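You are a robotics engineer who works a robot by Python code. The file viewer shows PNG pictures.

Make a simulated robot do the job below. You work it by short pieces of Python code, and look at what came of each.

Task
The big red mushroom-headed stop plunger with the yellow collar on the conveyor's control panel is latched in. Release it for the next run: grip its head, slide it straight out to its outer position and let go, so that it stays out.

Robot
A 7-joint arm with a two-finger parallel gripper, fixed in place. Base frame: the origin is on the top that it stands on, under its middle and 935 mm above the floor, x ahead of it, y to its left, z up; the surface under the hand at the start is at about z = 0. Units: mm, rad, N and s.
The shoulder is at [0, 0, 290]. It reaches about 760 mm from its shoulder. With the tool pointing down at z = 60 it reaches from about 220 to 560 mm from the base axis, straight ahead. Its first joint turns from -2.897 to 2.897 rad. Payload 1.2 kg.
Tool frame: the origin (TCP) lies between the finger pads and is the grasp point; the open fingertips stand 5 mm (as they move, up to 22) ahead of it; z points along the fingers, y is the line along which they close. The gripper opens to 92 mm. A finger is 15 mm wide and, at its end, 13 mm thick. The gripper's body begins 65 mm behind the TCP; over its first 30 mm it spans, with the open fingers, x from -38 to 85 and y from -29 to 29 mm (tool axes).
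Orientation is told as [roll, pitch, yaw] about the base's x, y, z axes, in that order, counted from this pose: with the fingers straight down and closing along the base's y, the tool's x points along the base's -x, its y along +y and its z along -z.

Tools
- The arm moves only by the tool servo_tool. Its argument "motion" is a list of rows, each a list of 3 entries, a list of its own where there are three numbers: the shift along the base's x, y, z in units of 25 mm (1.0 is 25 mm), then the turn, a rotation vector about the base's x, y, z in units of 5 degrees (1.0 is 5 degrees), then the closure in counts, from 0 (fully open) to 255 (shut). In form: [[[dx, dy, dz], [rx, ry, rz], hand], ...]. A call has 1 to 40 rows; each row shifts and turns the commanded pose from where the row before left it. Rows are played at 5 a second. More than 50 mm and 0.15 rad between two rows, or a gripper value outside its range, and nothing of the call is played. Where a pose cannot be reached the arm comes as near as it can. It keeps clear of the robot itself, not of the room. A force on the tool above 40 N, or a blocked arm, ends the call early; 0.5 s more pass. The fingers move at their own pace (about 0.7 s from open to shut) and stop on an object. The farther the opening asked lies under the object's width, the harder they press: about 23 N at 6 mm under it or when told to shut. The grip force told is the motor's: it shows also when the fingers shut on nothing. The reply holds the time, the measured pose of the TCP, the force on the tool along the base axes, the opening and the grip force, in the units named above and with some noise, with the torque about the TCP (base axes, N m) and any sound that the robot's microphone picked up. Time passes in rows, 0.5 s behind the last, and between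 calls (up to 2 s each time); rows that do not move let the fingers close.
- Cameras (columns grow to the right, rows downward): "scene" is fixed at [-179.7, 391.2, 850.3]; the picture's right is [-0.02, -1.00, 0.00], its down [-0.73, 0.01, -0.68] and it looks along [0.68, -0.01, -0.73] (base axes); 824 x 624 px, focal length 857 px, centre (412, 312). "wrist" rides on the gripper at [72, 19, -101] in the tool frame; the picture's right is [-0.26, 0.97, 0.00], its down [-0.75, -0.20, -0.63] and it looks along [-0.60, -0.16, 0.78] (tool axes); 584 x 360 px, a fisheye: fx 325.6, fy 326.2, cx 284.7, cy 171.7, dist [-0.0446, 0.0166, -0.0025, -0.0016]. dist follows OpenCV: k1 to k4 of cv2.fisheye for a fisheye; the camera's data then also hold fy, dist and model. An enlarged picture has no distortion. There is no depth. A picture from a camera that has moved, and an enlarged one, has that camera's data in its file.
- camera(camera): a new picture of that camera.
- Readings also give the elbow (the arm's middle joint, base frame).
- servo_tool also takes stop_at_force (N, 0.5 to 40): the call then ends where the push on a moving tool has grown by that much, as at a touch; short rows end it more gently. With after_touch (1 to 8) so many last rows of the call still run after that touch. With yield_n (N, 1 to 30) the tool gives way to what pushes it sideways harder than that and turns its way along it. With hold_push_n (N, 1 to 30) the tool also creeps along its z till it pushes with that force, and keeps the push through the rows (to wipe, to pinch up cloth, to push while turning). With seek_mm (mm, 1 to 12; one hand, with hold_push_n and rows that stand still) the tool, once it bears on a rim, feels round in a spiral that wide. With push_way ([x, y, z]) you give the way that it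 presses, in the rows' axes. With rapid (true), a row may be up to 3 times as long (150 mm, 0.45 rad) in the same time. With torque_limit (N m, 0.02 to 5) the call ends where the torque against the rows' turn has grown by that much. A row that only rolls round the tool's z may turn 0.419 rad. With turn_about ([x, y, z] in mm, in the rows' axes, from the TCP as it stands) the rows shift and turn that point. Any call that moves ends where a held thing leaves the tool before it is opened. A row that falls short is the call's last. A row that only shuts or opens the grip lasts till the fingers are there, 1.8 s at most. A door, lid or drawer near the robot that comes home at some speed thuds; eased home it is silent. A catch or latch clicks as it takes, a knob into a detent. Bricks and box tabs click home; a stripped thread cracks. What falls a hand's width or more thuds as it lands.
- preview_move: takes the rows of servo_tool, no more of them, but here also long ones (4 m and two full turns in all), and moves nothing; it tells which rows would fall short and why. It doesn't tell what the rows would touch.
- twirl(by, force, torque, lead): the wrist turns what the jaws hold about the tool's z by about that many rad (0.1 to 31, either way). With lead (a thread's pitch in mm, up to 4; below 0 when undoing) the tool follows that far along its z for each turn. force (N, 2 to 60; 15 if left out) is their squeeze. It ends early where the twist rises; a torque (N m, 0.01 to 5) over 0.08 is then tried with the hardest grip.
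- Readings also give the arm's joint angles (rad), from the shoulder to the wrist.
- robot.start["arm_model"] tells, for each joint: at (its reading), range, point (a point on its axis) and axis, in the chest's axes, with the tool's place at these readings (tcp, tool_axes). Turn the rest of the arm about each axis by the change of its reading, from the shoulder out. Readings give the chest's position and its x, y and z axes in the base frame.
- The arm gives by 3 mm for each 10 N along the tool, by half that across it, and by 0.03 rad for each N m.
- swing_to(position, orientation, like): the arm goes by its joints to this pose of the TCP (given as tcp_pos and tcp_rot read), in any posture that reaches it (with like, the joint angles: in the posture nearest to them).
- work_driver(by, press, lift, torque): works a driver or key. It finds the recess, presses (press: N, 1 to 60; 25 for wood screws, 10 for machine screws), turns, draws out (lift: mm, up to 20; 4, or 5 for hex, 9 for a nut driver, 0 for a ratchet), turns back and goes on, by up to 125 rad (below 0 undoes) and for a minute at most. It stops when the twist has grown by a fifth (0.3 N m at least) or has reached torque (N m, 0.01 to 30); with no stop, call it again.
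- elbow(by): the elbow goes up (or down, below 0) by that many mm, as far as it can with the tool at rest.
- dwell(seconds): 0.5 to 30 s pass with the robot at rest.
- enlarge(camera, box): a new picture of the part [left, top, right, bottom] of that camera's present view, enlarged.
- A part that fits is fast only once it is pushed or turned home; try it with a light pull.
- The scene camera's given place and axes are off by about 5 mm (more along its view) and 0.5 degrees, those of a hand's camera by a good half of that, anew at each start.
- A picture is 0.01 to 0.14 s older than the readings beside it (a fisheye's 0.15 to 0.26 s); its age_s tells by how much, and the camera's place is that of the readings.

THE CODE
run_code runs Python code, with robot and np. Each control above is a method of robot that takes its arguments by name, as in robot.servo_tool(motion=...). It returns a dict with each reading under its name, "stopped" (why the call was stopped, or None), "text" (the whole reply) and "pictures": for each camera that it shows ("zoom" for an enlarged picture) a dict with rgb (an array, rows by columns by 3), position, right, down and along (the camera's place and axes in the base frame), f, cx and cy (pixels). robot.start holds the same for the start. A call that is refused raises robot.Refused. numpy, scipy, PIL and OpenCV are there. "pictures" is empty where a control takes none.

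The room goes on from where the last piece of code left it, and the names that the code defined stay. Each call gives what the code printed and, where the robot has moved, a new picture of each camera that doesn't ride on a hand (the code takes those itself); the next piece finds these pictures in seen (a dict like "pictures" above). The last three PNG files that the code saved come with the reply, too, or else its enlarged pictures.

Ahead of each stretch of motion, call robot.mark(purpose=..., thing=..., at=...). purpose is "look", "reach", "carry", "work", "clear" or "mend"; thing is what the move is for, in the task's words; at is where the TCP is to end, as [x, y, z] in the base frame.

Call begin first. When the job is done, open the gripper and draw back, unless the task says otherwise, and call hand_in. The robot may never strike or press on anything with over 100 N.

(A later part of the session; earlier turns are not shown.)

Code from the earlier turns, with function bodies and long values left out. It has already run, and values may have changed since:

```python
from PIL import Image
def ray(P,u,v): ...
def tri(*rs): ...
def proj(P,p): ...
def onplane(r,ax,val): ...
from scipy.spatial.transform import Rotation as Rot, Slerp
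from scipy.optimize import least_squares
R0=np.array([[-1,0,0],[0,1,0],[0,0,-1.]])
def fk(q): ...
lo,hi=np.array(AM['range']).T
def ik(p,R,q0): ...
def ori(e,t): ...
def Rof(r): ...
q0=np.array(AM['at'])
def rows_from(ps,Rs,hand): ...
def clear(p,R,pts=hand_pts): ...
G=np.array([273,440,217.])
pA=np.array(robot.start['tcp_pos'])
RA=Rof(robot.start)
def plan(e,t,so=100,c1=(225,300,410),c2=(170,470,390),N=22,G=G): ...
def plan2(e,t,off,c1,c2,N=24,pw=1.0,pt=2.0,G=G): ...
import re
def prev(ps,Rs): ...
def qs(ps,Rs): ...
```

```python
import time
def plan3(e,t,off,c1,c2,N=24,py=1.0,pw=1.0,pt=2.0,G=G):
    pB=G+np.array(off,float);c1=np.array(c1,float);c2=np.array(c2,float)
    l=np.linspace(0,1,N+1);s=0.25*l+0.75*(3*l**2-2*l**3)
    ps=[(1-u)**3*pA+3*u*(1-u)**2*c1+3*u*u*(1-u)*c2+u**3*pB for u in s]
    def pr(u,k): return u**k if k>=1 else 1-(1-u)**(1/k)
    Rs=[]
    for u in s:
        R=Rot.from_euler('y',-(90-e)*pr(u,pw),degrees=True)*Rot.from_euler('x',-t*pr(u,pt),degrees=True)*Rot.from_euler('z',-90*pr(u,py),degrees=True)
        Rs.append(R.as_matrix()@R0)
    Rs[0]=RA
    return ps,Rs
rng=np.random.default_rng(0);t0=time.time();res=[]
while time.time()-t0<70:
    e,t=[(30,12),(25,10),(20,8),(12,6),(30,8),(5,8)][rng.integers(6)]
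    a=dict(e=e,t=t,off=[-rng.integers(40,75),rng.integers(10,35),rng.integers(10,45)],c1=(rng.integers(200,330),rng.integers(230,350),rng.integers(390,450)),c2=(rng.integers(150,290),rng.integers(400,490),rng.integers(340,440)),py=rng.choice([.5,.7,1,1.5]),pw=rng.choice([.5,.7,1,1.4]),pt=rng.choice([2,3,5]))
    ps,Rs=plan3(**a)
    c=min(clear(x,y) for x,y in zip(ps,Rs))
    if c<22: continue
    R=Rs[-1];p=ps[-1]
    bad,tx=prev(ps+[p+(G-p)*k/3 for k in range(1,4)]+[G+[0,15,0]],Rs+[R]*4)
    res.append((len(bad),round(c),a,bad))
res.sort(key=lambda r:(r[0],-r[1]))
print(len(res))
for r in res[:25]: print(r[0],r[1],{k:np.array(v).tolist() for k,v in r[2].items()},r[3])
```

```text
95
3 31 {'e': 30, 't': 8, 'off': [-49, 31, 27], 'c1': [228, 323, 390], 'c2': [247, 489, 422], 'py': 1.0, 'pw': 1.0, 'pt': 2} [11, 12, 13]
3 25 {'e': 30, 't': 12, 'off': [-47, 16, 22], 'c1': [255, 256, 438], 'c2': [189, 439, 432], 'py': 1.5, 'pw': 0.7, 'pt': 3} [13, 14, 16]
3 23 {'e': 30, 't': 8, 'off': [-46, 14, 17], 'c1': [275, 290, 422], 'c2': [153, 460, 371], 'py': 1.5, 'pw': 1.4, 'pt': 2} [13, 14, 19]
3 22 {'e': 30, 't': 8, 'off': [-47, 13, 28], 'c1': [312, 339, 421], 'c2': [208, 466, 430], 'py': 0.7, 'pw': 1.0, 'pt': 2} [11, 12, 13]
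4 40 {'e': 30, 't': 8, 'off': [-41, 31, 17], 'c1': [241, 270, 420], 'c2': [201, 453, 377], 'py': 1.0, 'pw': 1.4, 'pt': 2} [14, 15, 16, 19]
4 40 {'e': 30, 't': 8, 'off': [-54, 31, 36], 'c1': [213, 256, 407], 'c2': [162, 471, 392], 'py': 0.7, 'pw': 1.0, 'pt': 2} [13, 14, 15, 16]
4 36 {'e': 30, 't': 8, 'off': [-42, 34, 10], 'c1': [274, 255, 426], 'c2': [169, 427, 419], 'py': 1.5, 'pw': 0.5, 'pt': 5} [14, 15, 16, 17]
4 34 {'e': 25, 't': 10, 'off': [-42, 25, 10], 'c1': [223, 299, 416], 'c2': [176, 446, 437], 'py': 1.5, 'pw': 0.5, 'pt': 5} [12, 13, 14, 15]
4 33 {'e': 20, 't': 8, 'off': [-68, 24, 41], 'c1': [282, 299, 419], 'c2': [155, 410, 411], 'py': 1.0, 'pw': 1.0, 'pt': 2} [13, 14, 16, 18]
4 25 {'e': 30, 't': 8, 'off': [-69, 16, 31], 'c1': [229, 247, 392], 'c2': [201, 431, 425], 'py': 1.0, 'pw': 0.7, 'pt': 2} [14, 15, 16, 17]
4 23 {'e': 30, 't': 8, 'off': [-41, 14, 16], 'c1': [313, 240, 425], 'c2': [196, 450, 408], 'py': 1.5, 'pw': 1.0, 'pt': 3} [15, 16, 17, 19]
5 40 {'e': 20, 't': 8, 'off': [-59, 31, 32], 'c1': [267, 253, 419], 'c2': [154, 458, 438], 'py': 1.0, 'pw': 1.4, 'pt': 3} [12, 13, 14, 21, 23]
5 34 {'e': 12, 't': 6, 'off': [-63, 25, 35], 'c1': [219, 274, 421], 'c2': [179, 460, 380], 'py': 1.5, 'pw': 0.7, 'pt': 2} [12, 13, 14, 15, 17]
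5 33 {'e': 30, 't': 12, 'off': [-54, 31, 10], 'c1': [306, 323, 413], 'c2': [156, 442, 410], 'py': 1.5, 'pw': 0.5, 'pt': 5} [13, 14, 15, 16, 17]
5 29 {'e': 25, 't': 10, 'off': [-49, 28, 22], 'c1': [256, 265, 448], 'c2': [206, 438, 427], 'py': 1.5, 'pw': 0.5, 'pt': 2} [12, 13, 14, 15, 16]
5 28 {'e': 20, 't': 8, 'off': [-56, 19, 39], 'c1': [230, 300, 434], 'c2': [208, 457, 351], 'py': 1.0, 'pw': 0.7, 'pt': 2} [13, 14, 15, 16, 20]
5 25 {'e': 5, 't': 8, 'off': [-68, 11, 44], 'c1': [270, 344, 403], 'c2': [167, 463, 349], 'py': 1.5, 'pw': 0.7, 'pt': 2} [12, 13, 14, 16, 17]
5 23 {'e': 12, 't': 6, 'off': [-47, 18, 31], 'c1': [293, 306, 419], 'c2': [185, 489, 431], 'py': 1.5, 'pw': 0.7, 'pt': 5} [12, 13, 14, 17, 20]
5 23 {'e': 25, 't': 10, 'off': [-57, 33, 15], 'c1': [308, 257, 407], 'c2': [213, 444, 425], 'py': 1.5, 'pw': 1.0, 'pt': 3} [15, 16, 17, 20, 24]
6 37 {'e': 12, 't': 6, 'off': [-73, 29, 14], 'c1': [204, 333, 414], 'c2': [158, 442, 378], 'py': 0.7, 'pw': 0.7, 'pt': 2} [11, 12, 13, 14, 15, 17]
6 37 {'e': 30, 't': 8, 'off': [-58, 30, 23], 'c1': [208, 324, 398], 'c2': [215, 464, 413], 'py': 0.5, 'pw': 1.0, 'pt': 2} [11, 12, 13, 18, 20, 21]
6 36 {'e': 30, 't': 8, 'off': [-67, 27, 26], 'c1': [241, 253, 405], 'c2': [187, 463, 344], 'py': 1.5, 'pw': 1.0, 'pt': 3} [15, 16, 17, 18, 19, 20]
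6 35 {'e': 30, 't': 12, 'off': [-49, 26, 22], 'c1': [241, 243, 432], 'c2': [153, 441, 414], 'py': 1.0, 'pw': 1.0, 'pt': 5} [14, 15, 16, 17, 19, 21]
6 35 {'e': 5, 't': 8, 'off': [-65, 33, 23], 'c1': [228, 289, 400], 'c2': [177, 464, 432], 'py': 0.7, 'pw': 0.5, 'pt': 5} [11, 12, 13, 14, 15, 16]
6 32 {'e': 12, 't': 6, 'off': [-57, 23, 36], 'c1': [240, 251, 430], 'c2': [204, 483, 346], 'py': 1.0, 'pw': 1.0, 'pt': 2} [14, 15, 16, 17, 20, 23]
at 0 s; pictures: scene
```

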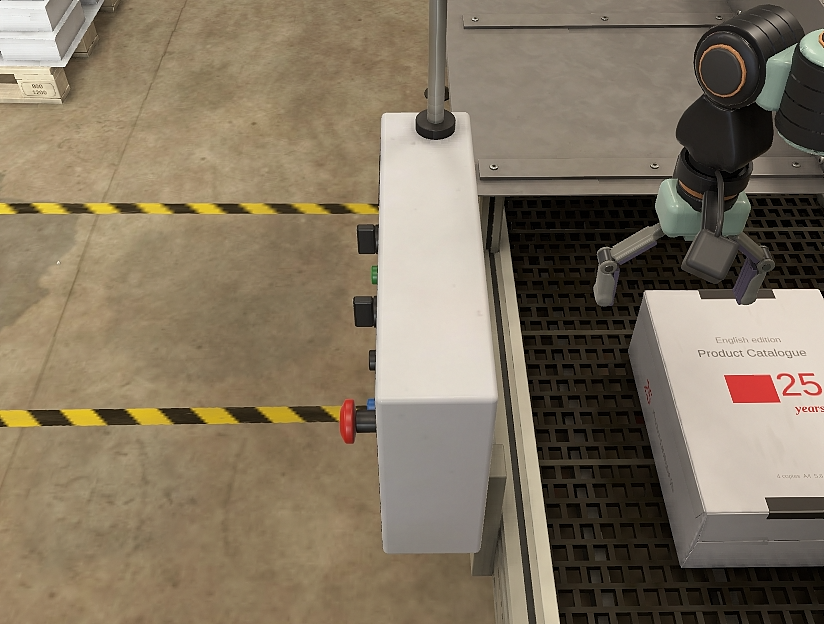

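```python
def plan4(e,t,off,c1,c2,N=24,py=1.0,pw=1.0,b=20,G=G):
    pB=G+np.array(off,float);c1=np.array(c1,float);c2=np.array(c2,float)
    l=np.linspace(0,1,N+1);s=0.25*l+0.75*(3*l**2-2*l**3)
    ps=[(1-u)**3*pA+3*u*(1-u)**2*c1+3*u*u*(1-u)*c2+u**3*pB for u in s]
    def pr(u,k): return u**k if k>=1 else 1-(1-u)**(1/k)
    Rs=[]
    for u in s:
        R=Rot.from_euler('y',-(90-e)*pr(u,pw),degrees=True)*Rot.from_euler('x',-(t*u-b*4*u*(1-u)),degrees=True)*Rot.from_euler('z',-90*pr(u,py),degrees=True)
        Rs.append(R.as_matrix()@R0)
    Rs[0]=RA
    return ps,Rs
res=[]
for e,t in ((30,8),(25,6),(30,12),(20,5)):
  for off in ([-50,25,28],[-65,20,30]):
    for b in (12,20,28):
      a=dict(e=e,t=t,off=off,c1=(255,320,410),c2=(205,475,390),b=b)
      ps,Rs=plan4(**a)
      c=min(clear(x,y) for x,y in zip(ps,Rs))
      R=Rs[-1];p=ps[-1]
      bad,tx=prev(ps+[p+(G-p)*k/3 for k in range(1,4)]+[G+[0,15,0]],Rs+[R]*4)
      print(e,t,off,b,round(c),bad)
```

```text
30 8 [-50, 25, 28] 12 33 [17, 18, 19, 20, 21, 22, 23]
30 8 [-50, 25, 28] 20 27 [19, 20, 21, 22, 23, 24]
30 8 [-50, 25, 28] 28 20 [20, 21, 22, 23, 24]
30 8 [-65, 20, 30] 12 29 [17, 18, 19, 20, 21, 22, 23]
30 8 [-65, 20, 30] 20 29 [19, 20, 21, 22, 23, 24]
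30 8 [-65, 20, 30] 28 22 [20, 21, 22, 23, 24]
25 6 [-50, 25, 28] 12 29 [17, 18, 19, 20, 21, 22, 23]
25 6 [-50, 25, 28] 20 24 [19, 20, 21, 22, 23, 24]
25 6 [-50, 25, 28] 28 17 [20, 21, 22, 23, 24]
25 6 [-65, 20, 30] 12 29 [17, 18, 19, 20, 21, 22, 23]
25 6 [-65, 20, 30] 20 26 [19, 20, 21, 22, 23]
25 6 [-65, 20, 30] 28 19 [20, 21, 22, 23, 24]
30 12 [-50, 25, 28] 12 34 [16, 17, 18, 19, 20, 21, 24]
30 12 [-50, 25, 28] 20 28 [18, 19, 20, 21, 22, 23]
30 12 [-50, 25, 28] 28 22 [19, 20, 21, 22, 23, 24]
30 12 [-65, 20, 30] 12 29 [16, 17, 18, 19, 20, 21, 23]
30 12 [-65, 20, 30] 20 29 [18, 19, 20, 21, 22, 23, 24]
30 12 [-65, 20, 30] 28 23 [19, 20, 21, 22, 23, 24]
20 5 [-50, 25, 28] 12 27 [17, 18, 19, 20, 21, 22, 23, 24]
20 5 [-50, 25, 28] 20 21 [19, 20, 21, 22, 23, 24]
20 5 [-50, 25, 28] 28 15 [20, 21, 22, 23, 24]
20 5 [-65, 20, 30] 12 29 [17, 18, 19, 20, 21, 22, 23, 24]
20 5 [-65, 20, 30] 20 23 [19, 20, 21, 22, 23, 24]
20 5 [-65, 20, 30] 28 17 [19, 20, 21, 22, 23]
at 0 s; pictures: scene
```

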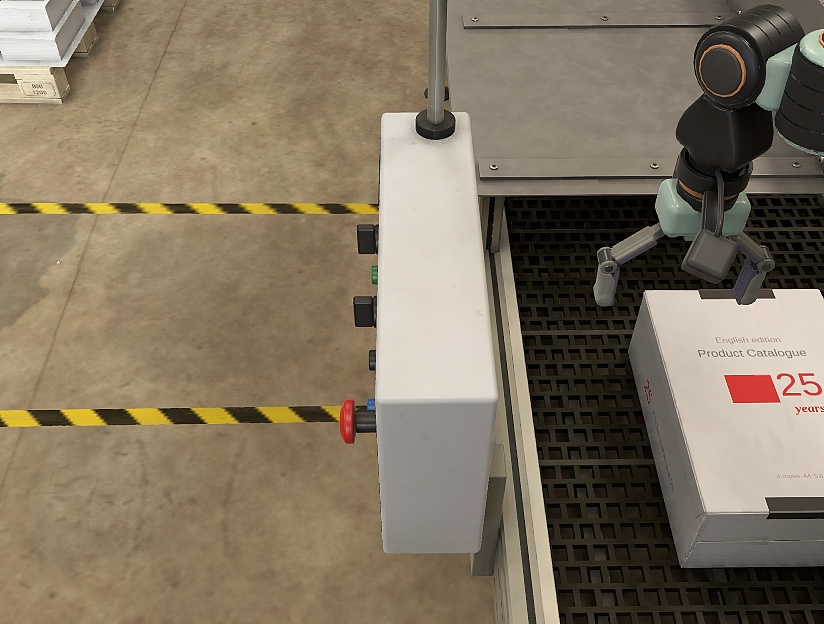

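```python
def ik3(p,R,q3,qi):
    def f(x):
        q=np.r_[x[:2],q3,x[2:]];pp,RR,_=fk(q)
        return np.r_[pp-p,200*Rot.from_matrix(RR@R.T).as_rotvec()]
    idx=[0,1,3,4,5,6]
    s=least_squares(f,np.clip(qi[idx],lo[idx]+1e-3,hi[idx]-1e-3),bounds=(lo[idx],hi[idx]))
    return np.r_[s.x[:2],q3,s.x[2:]],np.linalg.norm(s.fun)
for off in ([0,0,0],[-60,20,30]):
  for e,t in ((30,10),(22,6)):
    q=np.array([-1.6,1.13,-0.34,1.,1.13,.73,2.18])
    for q3 in (0,-.4,-.7,-1.,-1.3,-1.6):
        q,err=ik3(G+off,ori(e,t),q3,q);print(off,e,t,q.round(2),round(err,1),fk(q)[2][3].round())
for a in (dict(e=30,t=8,off=[-49,31,27],c1=(228,323,390),c2=(247,489,422),py=1,pw=1,pt=2),dict(e=30,t=8,off=[-54,31,36],c1=(213,256,407),c2=(162,471,392),py=.7,pw=1,pt=2)):
    for N in (16,24,36):
        ps,Rs=plan3(N=N,**a);R=Rs[-1];p=ps[-1]
        print(N,prev(ps+[p+(G-p)*k/3 for k in range(1,4)]+[G+[0,15,0]],Rs+[R]*4))
```

```text
[0, 0, 0] 30 10 [-1.46  1.09  0.    1.    1.37  0.49  2.06] 0.0 [ 30. 269. 399.]
[0, 0, 0] 30 10 [-1.63  1.08 -0.4   1.12  1.04  0.72  2.28] 0.0 [ -5. 269. 403.]
[0, 0, 0] 30 10 [-1.76  1.11 -0.7   1.21  0.69  0.84  2.52] 0.0 [-32. 269. 398.]
[0, 0, 0] 30 10 [-1.87  1.18 -1.    1.26  0.27  0.91  2.81] 0.0 [-57. 270. 384.]
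[0, 0, 0] 30 10 [-1.96  1.28 -1.3   1.35 -0.16  0.84  3.  ] 21.0 [-81. 270. 367.]
[0, 0, 0] 30 10 [-2.06  1.38 -1.6   1.55 -0.52  0.58  3.  ] 61.4 [-107.  265.  347.]
[0, 0, 0] 22 6 [-1.49  1.06  0.    1.17  1.35  0.32  2.23] 0.0 [ 23. 267. 405.]
[0, 0, 0] 22 6 [-1.68  1.07 -0.4   1.26  1.05  0.54  2.4 ] 0.0 [-17. 268. 404.]
[0, 0, 0] 22 6 [-1.82  1.13 -0.7   1.32  0.75  0.67  2.59] 0.0 [-48. 268. 394.]
[0, 0, 0] 22 6 [-1.94  1.22 -1.    1.37  0.38  0.75  2.82] 0.0 [-76. 269. 375.]
[0, 0, 0] 22 6 [-2.02  1.33 -1.3   1.41 -0.03  0.75  3.  ] 16.6 [-97. 269. 350.]
[0, 0, 0] 22 6 [-2.1   1.43 -1.6   1.58 -0.42  0.53  3.  ] 58.0 [-118.  263.  331.]
[-60, 20, 30] 30 10 [-1.58  1.04  0.    0.96  1.47  0.54  2.01] 11.3 [ -4. 266. 410.]
[-60, 20, 30] 30 10 [-1.73  1.14 -0.4   0.89  1.31  0.86  2.03] 0.0 [-31. 273. 387.]
[-60, 20, 30] 30 10 [-1.85  1.13 -0.7   1.05  0.91  1.02  2.34] 0.0 [-57. 267. 394.]
[-60, 20, 30] 30 10 [-1.96  1.16 -1.    1.16  0.38  1.09  2.73] 0.0 [-81. 262. 390.]
[-60, 20, 30] 30 10 [-2.07  1.24 -1.3   1.27 -0.11  1.03  3.  ] 19.9 [-106.  257.  377.]
[-60, 20, 30] 30 10 [-2.19  1.32 -1.6   1.5  -0.46  0.76  3.  ] 64.1 [-139.  246.  363.]
[-60, 20, 30] 22 6 [-1.61  1.05  0.    1.06  1.47  0.4   2.12] 6.1 [-11. 266. 409.]
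[-60, 20, 30] 22 6 [-1.79  1.09 -0.4   1.09  1.23  0.68  2.23] 0.0 [-46. 266. 399.]
[-60, 20, 30] 22 6 [-1.92  1.12 -0.7   1.19  0.91  0.83  2.44] 0.0 [-74. 262. 395.]
[-60, 20, 30] 22 6 [-2.03  1.19 -1.    1.27  0.5   0.93  2.72] 0.0 [-100.  258.  382.]
[-60, 20, 30] 22 6 [-2.11  1.3  -1.3   1.32  0.02  0.95  3.  ] 9.6 [-120.  256.  361.]
[-60, 20, 30] 22 6 [-2.22  1.38 -1.6   1.52 -0.36  0.72  3.  ] 56.8 [-149.  245.  345.]
16 ([8, 9, 10, 11, 12, 13, 14, 15, 16, 17, 18, 19, 20], "would fall short: row 8, 9, 10, 11, 12, 13, 14, 15, 16, 17, 18, 19, 20 (row 8: the arm would meet the robot's body; short by 22.0 mm and 0.122 rad; no clear posture reaches the last pose from here; it does with the tool turned by [0.035, 0.262, -0.017] rad about the base axes)")
24 ([11, 12, 13], "would fall short: row 11, 12, 13 (row 11: the arm would meet the robot's body; short by 10.0 mm and 0.052 rad; no clear posture reaches the last pose from here; it does with the tool turned by [0.035, 0.262, -0.017] rad about the base axes)")
36 ([17, 18, 19, 20, 21], "would fall short: row 17, 18, 19, 20, 21 (row 17: the arm would meet the robot's body; short by 13.0 mm and 0.07 rad; no clear posture reaches the last pose from here; it does with the tool turned by [0.035, 0.262, -0.017] rad about the base axes)")
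16 ([8, 9, 10, 11, 12, 13, 14, 15, 16, 17, 18, 19, 20], "would fall short: row 8, 9, 10, 11, 12, 13, 14, 15, 16, 17, 18, 19, 20 (row 8: the arm would meet the robot's body; short by 4.0 mm and 0.017 rad; no clear posture reaches the last pose from here; it does with the tool turned by [0.035, 0.262, -0.017] rad about the base axes)")
24 ([13, 14, 15, 16], "would fall short: row 13, 14, 15, 16 (row 13: the arm would meet the robot's body; short by 22.0 mm and 0.105 rad; no clear posture reaches the last pose from here; it does with the tool turned by [0.035, 0.262, -0.017] rad about the base axes)")
36 ([18, 19, 20, 21, 22, 23], "would fall short: row 18, 19, 20, 21, 22, 23 (row 18: the arm would meet the robot's body; short by 5.0 mm and 0.017 rad; no clear posture reaches the last pose from here; it does with the tool turned by [0.035, 0.262, -0.017] rad about the base axes)")
at 0 s; pictures: scene
```

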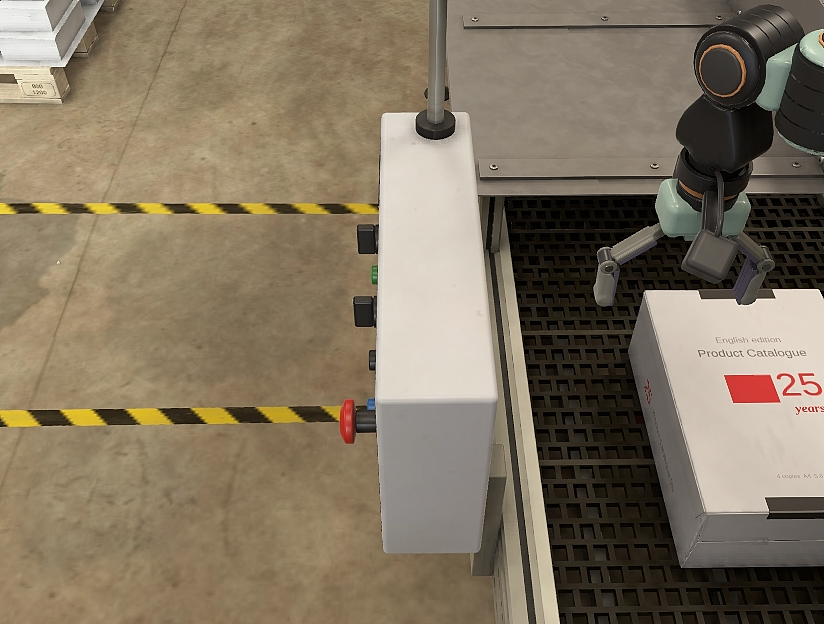

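```python
for off,e,t in (([-70,20,35],30,10),([-85,20,50],30,10),([-90,20,70],35,8)):
    qe,err=ik3(G+off,ori(e,t),-0.92,np.array([-1.93,1.15,-0.9,1.13,0.55,1.07,2.6]))
    print(off,qe.round(2),err.round(2))
    ps=[];Rs=[]
    for u in np.linspace(0,1,25):
        p,R,P=fk(q0+(qe-q0)*u);ps.append(p);Rs.append(R)
    for p,R in list(zip(ps,Rs))[::2]: print('  ',p.round(),round(clear(p,R)),R[:,2].round(2))
    ps[0]=pA;Rs[0]=RA
    print(prev(ps,Rs))
```

```text
[-70, 20, 35] [-1.96  1.14 -0.92  1.13  0.56  1.1   2.59] 0.0
   [270. 195. 393.] 81 [ 0.  0. -1.]
   [281. 216. 372.] 51 [-0.   -0.03 -1.  ]
   [288. 237. 351.] 20 [ 0.01 -0.06 -1.  ]
   [293. 258. 329.] 0 [ 0.03 -0.11 -0.99]
   [295. 279. 308.] 0 [ 0.08 -0.16 -0.98]
   [295. 299. 289.] 0 [ 0.14 -0.21 -0.97]
   [292. 320. 272.] 0 [ 0.22 -0.26 -0.94]
   [287. 341. 259.] 0 [ 0.31 -0.3  -0.9 ]
   [279. 362. 250.] 0 [ 0.42 -0.32 -0.85]
   [268. 385. 244.] 0 [ 0.53 -0.32 -0.79]
   [252. 409. 243.] 0 [ 0.65 -0.3  -0.7 ]
   [231. 434. 246.] 10 [ 0.76 -0.25 -0.61]
   [203. 460. 252.] 29 [ 0.85 -0.17 -0.49]
([18, 19, 20, 21, 22, 23, 24], "would fall short: row 18, 19, 20, 21, 22, 23, 24 (row 18: the arm would meet the robot's body; short by 5.0 mm and 0.035 rad; no clear posture reaches the last pose from here; it does with the tool turned by [0.244, 0.367, 0.297] rad about the base axes)")
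[-85, 20, 50] [-1.98  1.13 -0.92  1.11  0.64  1.14  2.52] 0.0
   [270. 195. 393.] 81 [ 0.  0. -1.]
   [280. 216. 373.] 51 [-0.   -0.03 -1.  ]
   [287. 237. 353.] 22 [ 0.01 -0.07 -1.  ]
   [291. 258. 332.] 0 [ 0.04 -0.11 -0.99]
   [293. 279. 313.] 0 [ 0.08 -0.16 -0.98]
   [292. 300. 295.] 0 [ 0.14 -0.21 -0.97]
   [288. 321. 280.] 0 [ 0.22 -0.26 -0.94]
   [282. 342. 268.] 0 [ 0.31 -0.3  -0.9 ]
   [273. 364. 260.] 0 [ 0.42 -0.32 -0.85]
   [260. 387. 256.] 0 [ 0.53 -0.32 -0.79]
   [242. 411. 256.] 0 [ 0.65 -0.3  -0.7 ]
   [218. 436. 260.] 12 [ 0.76 -0.25 -0.61]
   [188. 460. 267.] 29 [ 0.85 -0.17 -0.49]
([17, 18, 19, 20, 21, 24], "would fall short: row 17, 18, 19, 20, 21, 24 (row 17: the arm would meet the robot's body; short by 7.0 mm and 0.052 rad; no clear posture reaches the last pose from here; it does with the tool turned by [0.244, 0.367, 0.297] rad about the base axes)")
[-90, 20, 70] [-1.99  1.03 -0.92  1.13  0.56  1.16  2.51] 0.0
   [270. 195. 393.] 81 [ 0.  0. -1.]
   [279. 215. 376.] 54 [ 0.   -0.02 -1.  ]
   [285. 236. 358.] 27 [ 0.01 -0.06 -1.  ]
   [288. 258. 340.] 7 [ 0.04 -0.1  -0.99]
   [289. 279. 323.] 0 [ 0.08 -0.14 -0.99]
   [287. 300. 308.] 0 [ 0.14 -0.18 -0.97]
   [283. 322. 294.] 0 [ 0.21 -0.22 -0.95]
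   [277. 343. 284.] 0 [ 0.3  -0.25 -0.92]
   [267. 366. 277.] 0 [ 0.4  -0.27 -0.88]
   [253. 389. 274.] 0 [ 0.5  -0.27 -0.82]
   [236. 412. 275.] 0 [ 0.61 -0.25 -0.75]
   [212. 436. 279.] 14 [ 0.72 -0.21 -0.67]
   [183. 460. 287.] 35 [ 0.81 -0.14 -0.57]
([18, 19, 20, 21, 23, 24], "would fall short: row 18, 19, 20, 21, 23, 24 (row 18: the arm would meet the robot's body; short by 14.0 mm and 0.087 rad; no clear posture reaches the last pose from here; it does with the tool turned by [0.262, 0.367, 0.279] rad about the base axes)")
at 0 s; pictures: scene
```

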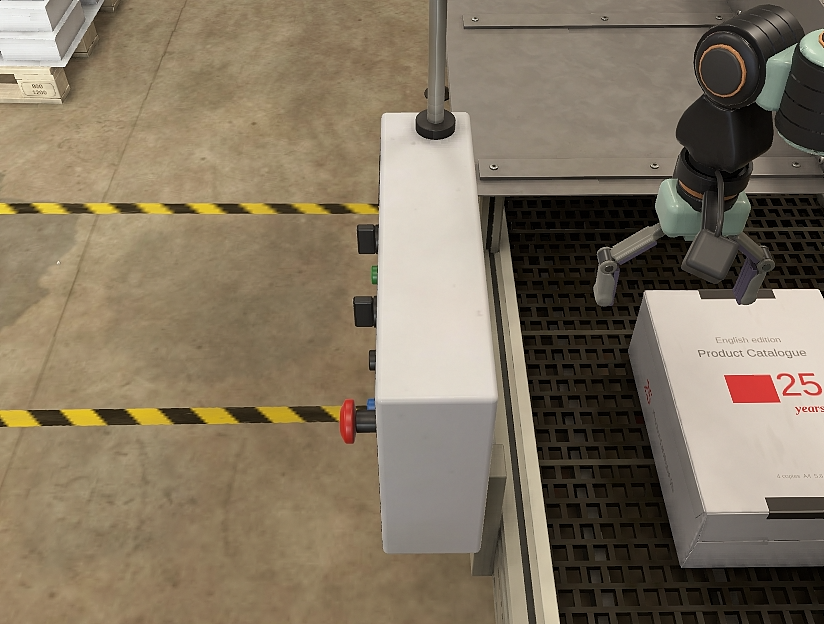

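```python
def plan5(e,t,off,c1,c2,q3e=-0.92,k3=1.5,k6=3,k5=2,N=24):
    pB=G+np.array(off,float);c1=np.array(c1,float);c2=np.array(c2,float)
    qe,err=ik3(pB,ori(e,t),q3e,np.array([-1.93,1.15,-0.9,1.13,0.55,1.07,2.6]))
    l=np.linspace(0,1,N+1);s=0.3*l+0.7*(3*l**2-2*l**3)
    ps=[(1-u)**3*pA+3*u*(1-u)**2*c1+3*u*u*(1-u)*c2+u**3*pB for u in s]
    q=q0.copy();Rs=[];Q=[]
    for u,p in zip(s,ps):
        q=q.copy()
        q[2]=q0[2]+(qe[2]-q0[2])*(1-(1-u)**k3);q[4]=q0[4]+(qe[4]-q0[4])*u**k5;q[5]=q0[5]+(qe[5]-q0[5])*u**k6;q[6]=q0[6]+(qe[6]-q0[6])*u
        def f(x):
            qq=q.copy();qq[[0,1,3]]=x;return fk(qq)[0]-p
        q[[0,1,3]]=least_squares(f,q[[0,1,3]]).x
        Rs.append(fk(q)[1]);Q.append(q)
    Rs[0]=RA
    return ps,Rs,np.array(Q)
for e,t,off in ((30,10,[-70,20,35]),(25,8,[-65,20,30])):
 for k3,k6,k5 in ((1.5,3,2),(2,4,2),(1.2,6,3),(2,2,2)):
  for q3e in (-0.92,-1.05):
    ps,Rs,Q=plan5(e,t,off,(235,300,420),(170,450,390),q3e=q3e,k3=k3,k6=k6,k5=k5)
    c=min(clear(x,y) for x,y in zip(ps,Rs));R=Rs[-1];p=ps[-1]
    mx=max(np.linalg.norm(r[1])*5*np.pi/180 for r in rows_from(ps,Rs,0))
    bad,tx=prev(ps+[p+(G-p)*k/3 for k in range(1,4)]+[G+[0,15,0]],Rs+[R]*4)
    print(e,t,k3,k6,k5,q3e,round(c),round(mx,3),bad,tx[-150:] if bad else '')
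```

```text
30 10 1.5 3 2 -0.92 29 0.13 [12, 14, 15, 16, 17, 18, 19, 20, 21, 22, 23, 24]  9.0 mm and 0.052 rad; no clear posture reaches the last pose from here; it does with the tool turned by [0.122, 0.175, 0.14] rad about the base axes)
30 10 1.5 3 2 -1.05 29 0.13 [12, 14, 15, 16, 17, 18, 19, 20, 21, 22, 23, 24, 27] 20.0 mm and 0.122 rad; no clear posture reaches the last pose from here; it does with the tool turned by [0.122, 0.175, 0.14] rad about the base axes)
30 10 2 4 2 -0.92 29 0.131 [12, 14, 15, 16, 17, 18, 19, 20, 21, 22, 23, 24, 27] 10.0 mm and 0.052 rad; no clear posture reaches the last pose from here; it does with the tool turned by [0.122, 0.175, 0.14] rad about the base axes)
30 10 2 4 2 -1.05 29 0.133 [12, 14, 15, 16, 17, 18, 19, 20, 21, 22, 23, 24, 26, 27] 19.0 mm and 0.122 rad; no clear posture reaches the last pose from here; it does with the tool turned by [0.122, 0.175, 0.14] rad about the base axes)
30 10 1.2 6 3 -0.92 29 0.134 [13, 15, 16, 17, 18, 19, 20, 21, 22, 23, 24]  7.0 mm and 0.052 rad; no clear posture reaches the last pose from here; it does with the tool turned by [0.122, 0.175, 0.14] rad about the base axes)
30 10 1.2 6 3 -1.05 29 0.132 [13, 15, 16, 17, 18, 19, 20, 21, 22, 23, 24] 18.0 mm and 0.122 rad; no clear posture reaches the last pose from here; it does with the tool turned by [0.122, 0.175, 0.14] rad about the base axes)
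30 10 2 2 2 -0.92 29 0.128 [11, 12, 13, 14] 10.0 mm and 0.052 rad; no clear posture reaches the last pose from here; it does with the tool turned by [0.122, 0.175, 0.14] rad about the base axes)
30 10 2 2 2 -1.05 29 0.128 [11, 12, 13, 14] 20.0 mm and 0.105 rad; no clear posture reaches the last pose from here; it does with the tool turned by [0.122, 0.175, 0.14] rad about the base axes)
25 8 1.5 3 2 -0.92 29 0.133 [12, 14, 15, 16, 17, 18, 19, 20, 21, 22, 23, 24] 0.0 mm and 0.052 rad; no clear posture reaches the last pose from here; it does with the tool turned by [0.105, 0.192, 0.157] rad about the base axes)
25 8 1.5 3 2 -1.05 29 0.133 [12, 14, 15, 16, 17, 18, 19, 20, 21, 22, 23, 24, 26, 27] 9.0 mm and 0.122 rad; no clear posture reaches the last pose from here; it does with the tool turned by [0.105, 0.192, 0.157] rad about the base axes)
25 8 2 4 2 -0.92 29 0.135 [12, 14, 15, 16, 17, 18, 19, 20, 21, 22, 23, 24, 27] 10.0 mm and 0.07 rad; no clear posture reaches the last pose from here; it does with the tool turned by [0.105, 0.192, 0.157] rad about the base axes)
25 8 2 4 2 -1.05 29 0.137 [12, 14, 15, 16, 17, 18, 19, 20, 21, 22, 23, 24, 26, 27] 0.0 mm and 0.122 rad; no clear posture reaches the last pose from here; it does with the tool turned by [0.105, 0.192, 0.157] rad about the base axes)
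25 8 1.2 6 3 -0.92 29 0.138 [13, 15, 16, 17, 18, 19, 20, 21, 22, 23, 24] 8.0 mm and 0.052 rad; no clear posture reaches the last pose from here; it does with the tool turned by [0.105, 0.192, 0.157] rad about the base axes)
25 8 1.2 6 3 -1.05 29 0.137 [13, 15, 16, 17, 18, 19, 20, 21, 22, 23, 24] 8.0 mm and 0.122 rad; no clear posture reaches the last pose from here; it does with the tool turned by [0.105, 0.192, 0.157] rad about the base axes)
25 8 2 2 2 -0.92 29 0.13 [12, 14, 16, 18, 20, 21, 23] 0.0 mm and 0.122 rad; no clear posture reaches the last pose from here; it does with the tool turned by [0.105, 0.192, 0.157] rad about the base axes)
25 8 2 2 2 -1.05 29 0.131 [11, 12, 13, 23, 24] 0.0 mm and 0.052 rad; no clear posture reaches the last pose from here; it does with the tool turned by [0.105, 0.192, 0.157] rad about the base axes)
at 0 s; pictures: scene
```

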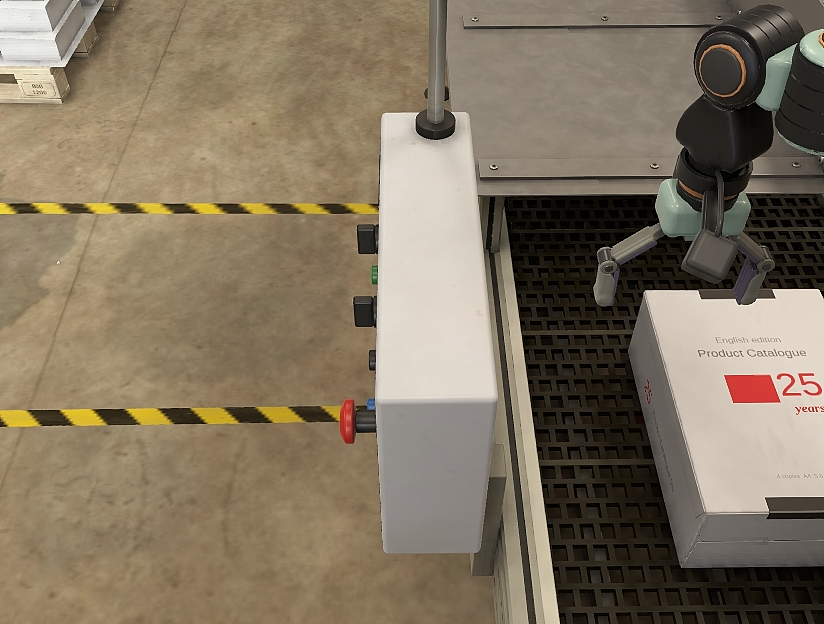

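```python
r=robot.preview_move(motion=rows_from(ps,Rs,0));print(r)
def lin(wps,n):
    ps=[wps[0][0]];Rs=[wps[0][1]]
    for (a,A),(b,B),k in zip(wps[:-1],wps[1:],n):
        sl=Slerp([0,1],Rot.from_matrix([A,B]))
        for i in range(1,k+1):
            ps.append(np.array(a)+(np.array(b,float)-a)*i/k);Rs.append(sl(i/k).as_matrix())
    return ps,Rs
# pure joint-5 sweeps at several q6/q7
for q6 in (1.5,1.0,0.5):
  for q7 in (0.66,2.2):
    qa=q0.copy();qa[5]=q6;qa[6]=q7;qa[1]=0.4;qa[3]=1.3
    Q=[q0+(qa-q0)*i/14 for i in range(15)]+[qa+np.eye(7)[4]*0.06*i for i in range(1,26)]
    P=[fk(q) for q in Q];ps=[pA]+[x[0] for x in P[1:]];Rs=[RA]+[x[1] for x in P[1:]]
    bad,tx=prev(ps,Rs);print(q6,q7,[round(Q[b][4],2) for b in bad][:3],tx[:200])
```

```text
{'stopped': None, 'text': "would fall short: row 11, 12, 13, 23, 24 (row 11: the arm would meet the robot's body; short by 10.0 mm and 0.052 rad; no clear posture reaches the last pose from here; it does with the tool turned by [0.209, 0.367, 0.314] rad about the base axes)", 'would fall short': "row 11, 12, 13, 23, 24 (row 11: the arm would meet the robot's body; short by 10.0 mm and 0.052 rad; no clear posture reaches the last pose from here; it does with the tool turned by [0.209, 0.367, 0.314] rad about the base axes)", 'pictures': {}}
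1.5 0.66 [] every row is in reach
1.5 2.2 [] every row is in reach
1.0 0.66 [] every row is in reach
1.0 2.2 [] every row is in reach
0.5 0.66 [] every row is in reach
0.5 2.2 [] every row is in reach
at 0 s; pictures: scene
```

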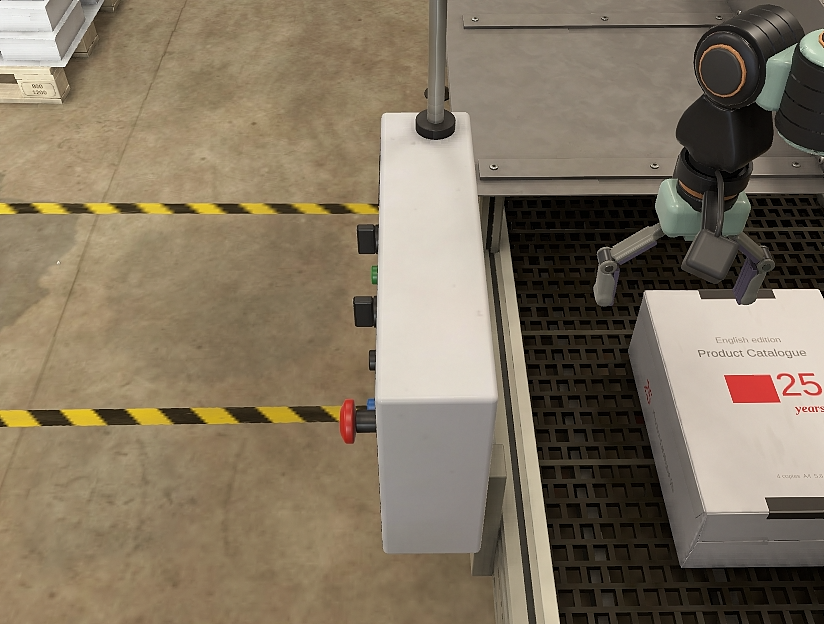

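```python
for q2,q4 in ((0.11,1.52),(0.5,1.2),(0.9,0.9)):
    qa=q0.copy();qa[1]=q2;qa[3]=q4;qa[0]=-1.0;qa[5]=1.2
    Q=[q0+(qa-q0)*i/8 for i in range(9)]+[qa-np.eye(7)[0]*0.045*i for i in range(1,32)]
    P=[fk(q) for q in Q];ps=[pA]+[x[0] for x in P[1:]];Rs=[RA]+[x[1] for x in P[1:]]
    bad,tx=prev(ps,Rs);print(q2,q4,[(round(Q[b][0],2),P[b][2][3].round(),P[b][2][5].round()) for b in bad][:2],tx[:300])
```

```text
0.11 1.52 [(np.float64(-1.81), array([-14.,  60., 575.]), array([-74., 325., 589.])), (np.float64(-1.99), array([-24.,  57., 575.]), array([-131.,  306.,  589.]))] would fall short: row 26, 30, 31, 32, 33, 34, 35, 36, 37, 38, 39 (row 26: the arm would meet the robot's body; short by 7.0 mm and 0.017 rad; another posture of the arm reaches the last pose)
0.5 1.2 [(np.float64(-1.54), array([  6., 165., 530.]), array([ 18., 437., 525.])), (np.float64(-1.58), array([ -2., 165., 530.]), array([ -2., 437., 525.]))] would fall short: row 20, 21, 22, 23, 24, 25, 26, 35, 38, 39 (row 20: the arm would meet the robot's body; short by 22.0 mm and 0.052 rad; no clear posture reaches the last pose from here; it does with the tool turned by [0.262, 0.052, -0.035] rad about the base axes)
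0.9 0.9 [(np.float64(-1.36), array([ 52., 240., 447.]), array([111., 504., 415.])), (np.float64(-1.4), array([ 41., 242., 447.]), array([ 88., 508., 415.]))] would fall short: row 16, 17, 18, 19, 20, 21, 22, 23, 24, 25, 26, 27, 28, 29, 30, 31, 32, 33, 34, 35, 36, 37, 38, 39 (row 16: the arm would meet the robot's body; short by 12.0 mm and 0.017 rad; no clear posture reaches the last pose from here; it does with the tool turned by [0.262, 0.052, -0.017]
at 0 s; pictures: scene
```

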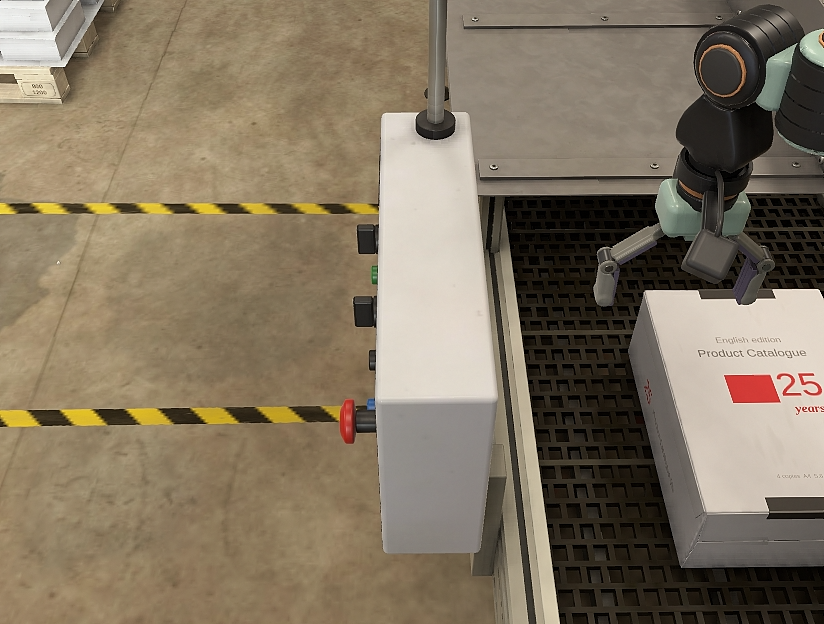

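```python
az0=np.degrees(np.arctan2(pA[1],pA[0]))
for zz in (120,220,320,400):
  for rad in (300,380,440,500):
    azs=np.arange(50,146,3.)
    wp=[(pA,RA),(np.array([rad*np.cos(np.radians(50)),rad*np.sin(np.radians(50)),zz]),Rot.from_euler('z',50-az0,degrees=True).as_matrix()@R0)]
    ps,Rs=lin(wp,[8])
    for a in azs[1:]:
        ps.append(np.array([rad*np.cos(np.radians(a)),rad*np.sin(np.radians(a)),zz]));Rs.append(Rot.from_euler('z',a-az0,degrees=True).as_matrix()@R0)
    bad,tx=prev(ps,Rs)
    print(zz,rad,''.join('X' if i in bad else '.' for i in range(8,len(ps))),azs[bad[0]-8] if bad else None,re.findall(r'\(row \d+: ([^;]*)',tx))
```

```text
120 300 ..........................XXXXXX 128.0 ["the arm would meet the robot's body"]
120 380 ......................XXXXXXXXXX 116.0 ["the arm would meet the robot's body"]
120 440 ..................X.XXXXXXXXXXXX 104.0 ["the arm would meet the robot's body"]
120 500 .............XXXXXX.X.XXXXXXX.XX 89.0 ["the arm would meet the robot's body"]
220 300 ...........................XXXXX 131.0 ["the arm would meet the robot's body"]
220 380 ......................XXXXXXXX.X 116.0 ["the arm would meet the robot's body"]
220 440 ................X.XXXXXXXXXX..XX 98.0 ["the arm would meet the robot's body"]
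220 500 ..........XXXXXXXXXXXXX......... 80.0 ["the arm would meet the robot's body"]
320 300 ...........................XXXXX 131.0 ["the arm would meet the robot's body"]
320 380 .................XXXXXX....XX.XX 101.0 ["the arm would meet the robot's body"]
320 440 ..........X.XXXXXXXXXXXXXXXXXXXX 80.0 ["the arm would meet the robot's body"]
320 500 ...........XXXXXXXXXXXXXXXX..XXX 83.0 ["the arm would meet the robot's body"]
400 300 ...........XXXXXXXXXXXXXXXXXXXXX 83.0 ["the arm would meet the robot's body"]
400 380 ................X..XXXXXXXXX..XX 98.0 ["the arm would meet the robot's body"]
400 440 .............XXXXXXXXXXXXX...... 89.0 ["the arm would meet the robot's body"]
400 500 X.........XXXXXXXX.XXX.XXX.X...X 143.0 ['joint 6 at its end (1 is at the shoulder)']
at 0 s; pictures: scene
```

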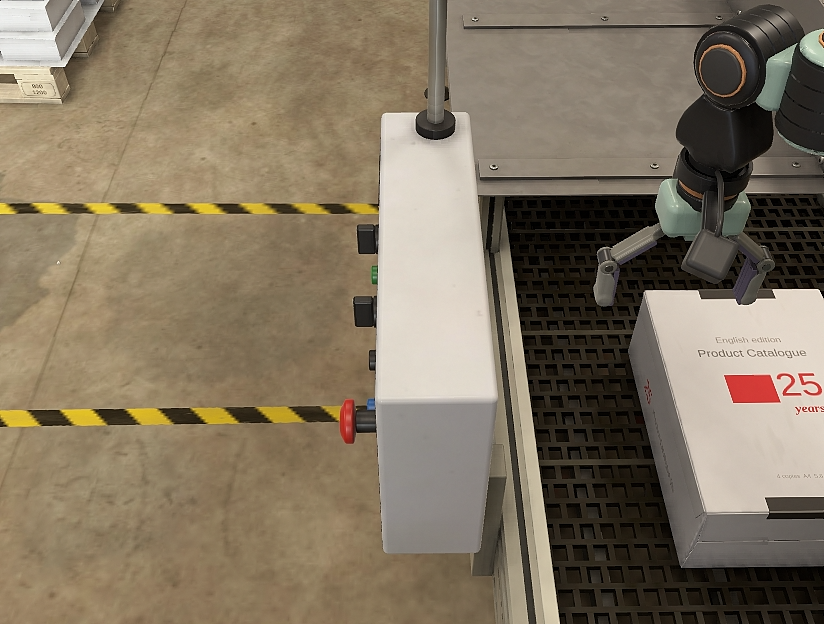

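```python
for zz,rad in ((120,300),(220,440),(220,500),(320,440),(400,300),(400,440)):
    azs=-np.arange(50,146,3.)
    def P_(a): return np.array([rad*np.cos(np.radians(a)),rad*np.sin(np.radians(a)),zz])
    def R_(a): return Rot.from_euler('z',a-az0,degrees=True).as_matrix()@R0
    ps=[pA];Rs=[RA]
    for a in np.linspace(az0,-50,9)[1:]: ps.append(P_(a));Rs.append(R_(a))
    for a in azs[1:]: ps.append(P_(a));Rs.append(R_(a))
    bad,tx=prev(ps,Rs)
    print(zz,rad,''.join('X' if i in bad else '.' for i in range(8,len(ps))),azs[bad[0]-8] if bad else None,re.findall(r'\(row \d+: ([^;]*)',tx))
```

```text
120 300 ................................ None []
220 440 ................................ None []
220 500 ................................ None []
320 440 ................................ None []
400 300 ................................ None []
400 440 ................................ None []
at 0 s; pictures: scene
```

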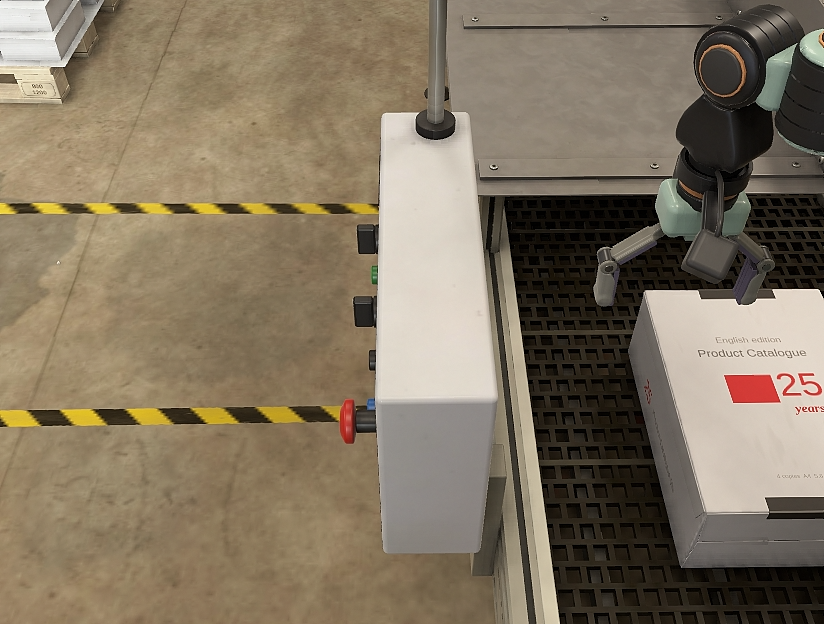

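```python
data=[];t0=time.time()
while time.time()-t0<75:
    a=dict(e=rng.uniform(10,70),t=rng.uniform(-5,15),off=[-rng.uniform(30,120),rng.uniform(-20,35),rng.uniform(-30,100)],c1=(rng.uniform(150,330),rng.uniform(230,350),rng.uniform(250,450)),c2=(rng.uniform(120,290),rng.uniform(380,490),rng.uniform(200,440)),py=rng.choice([.5,.7,1,1.5]),pw=rng.choice([.5,.7,1,1.4,2.5]),pt=rng.choice([1,2,3,5]))
    ps,Rs=plan3(**a)
    bad,tx=prev(ps,Rs)
    why=re.findall(r'\(row \d+: ([^;]*)',tx)
    k=bad[0] if bad else len(ps)
    for i in range(6,k): data.append((0,ps[i],Rs[i]))
    if bad and 'body' in why[0]: data.append((1,ps[k],Rs[k]))
import PIL.ImageDraw as D
def plot(fn,name):
    im=Image.new('RGB',(1400,700),'white');d=D.Draw(im)
    for f,p,R in sorted(data,key=lambda x:x[0]):
        w_=fn(p,R)
        for ox,(a,b) in ((0,(w_[0]+100,w_[1]-100)),(700,(w_[0]+100,w_[2]-150))):
            x=ox+a*1.4;y=700-b*1.4;r=4 if f else 2
            d.ellipse([x-r,y-r,x+r,y+r],fill='red' if f else 'green')
    for v in range(-100,400,100):
        for ox in (0,700): d.line([ox+(v+100)*1.4,0,ox+(v+100)*1.4,700],fill='gray');d.text((ox+(v+100)*1.4+2,685),str(v),fill='black')
    for v in range(0,500,100):
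        d.line([0,700-v*1.4,1400,700-v*1.4],fill='gray');d.text((2,688-v*1.4),'y%d'%(v+100),fill='black');d.text((702,688-v*1.4),'z%d'%(v+150),fill='black')
    im.save(name)
plot(lambda p,R:p-196*R[:,2],'wr.png')
print(sum(x[0] for x in data),len(data))
```

```text
127 2052
at 0 s; pictures: scene, wr.png
```

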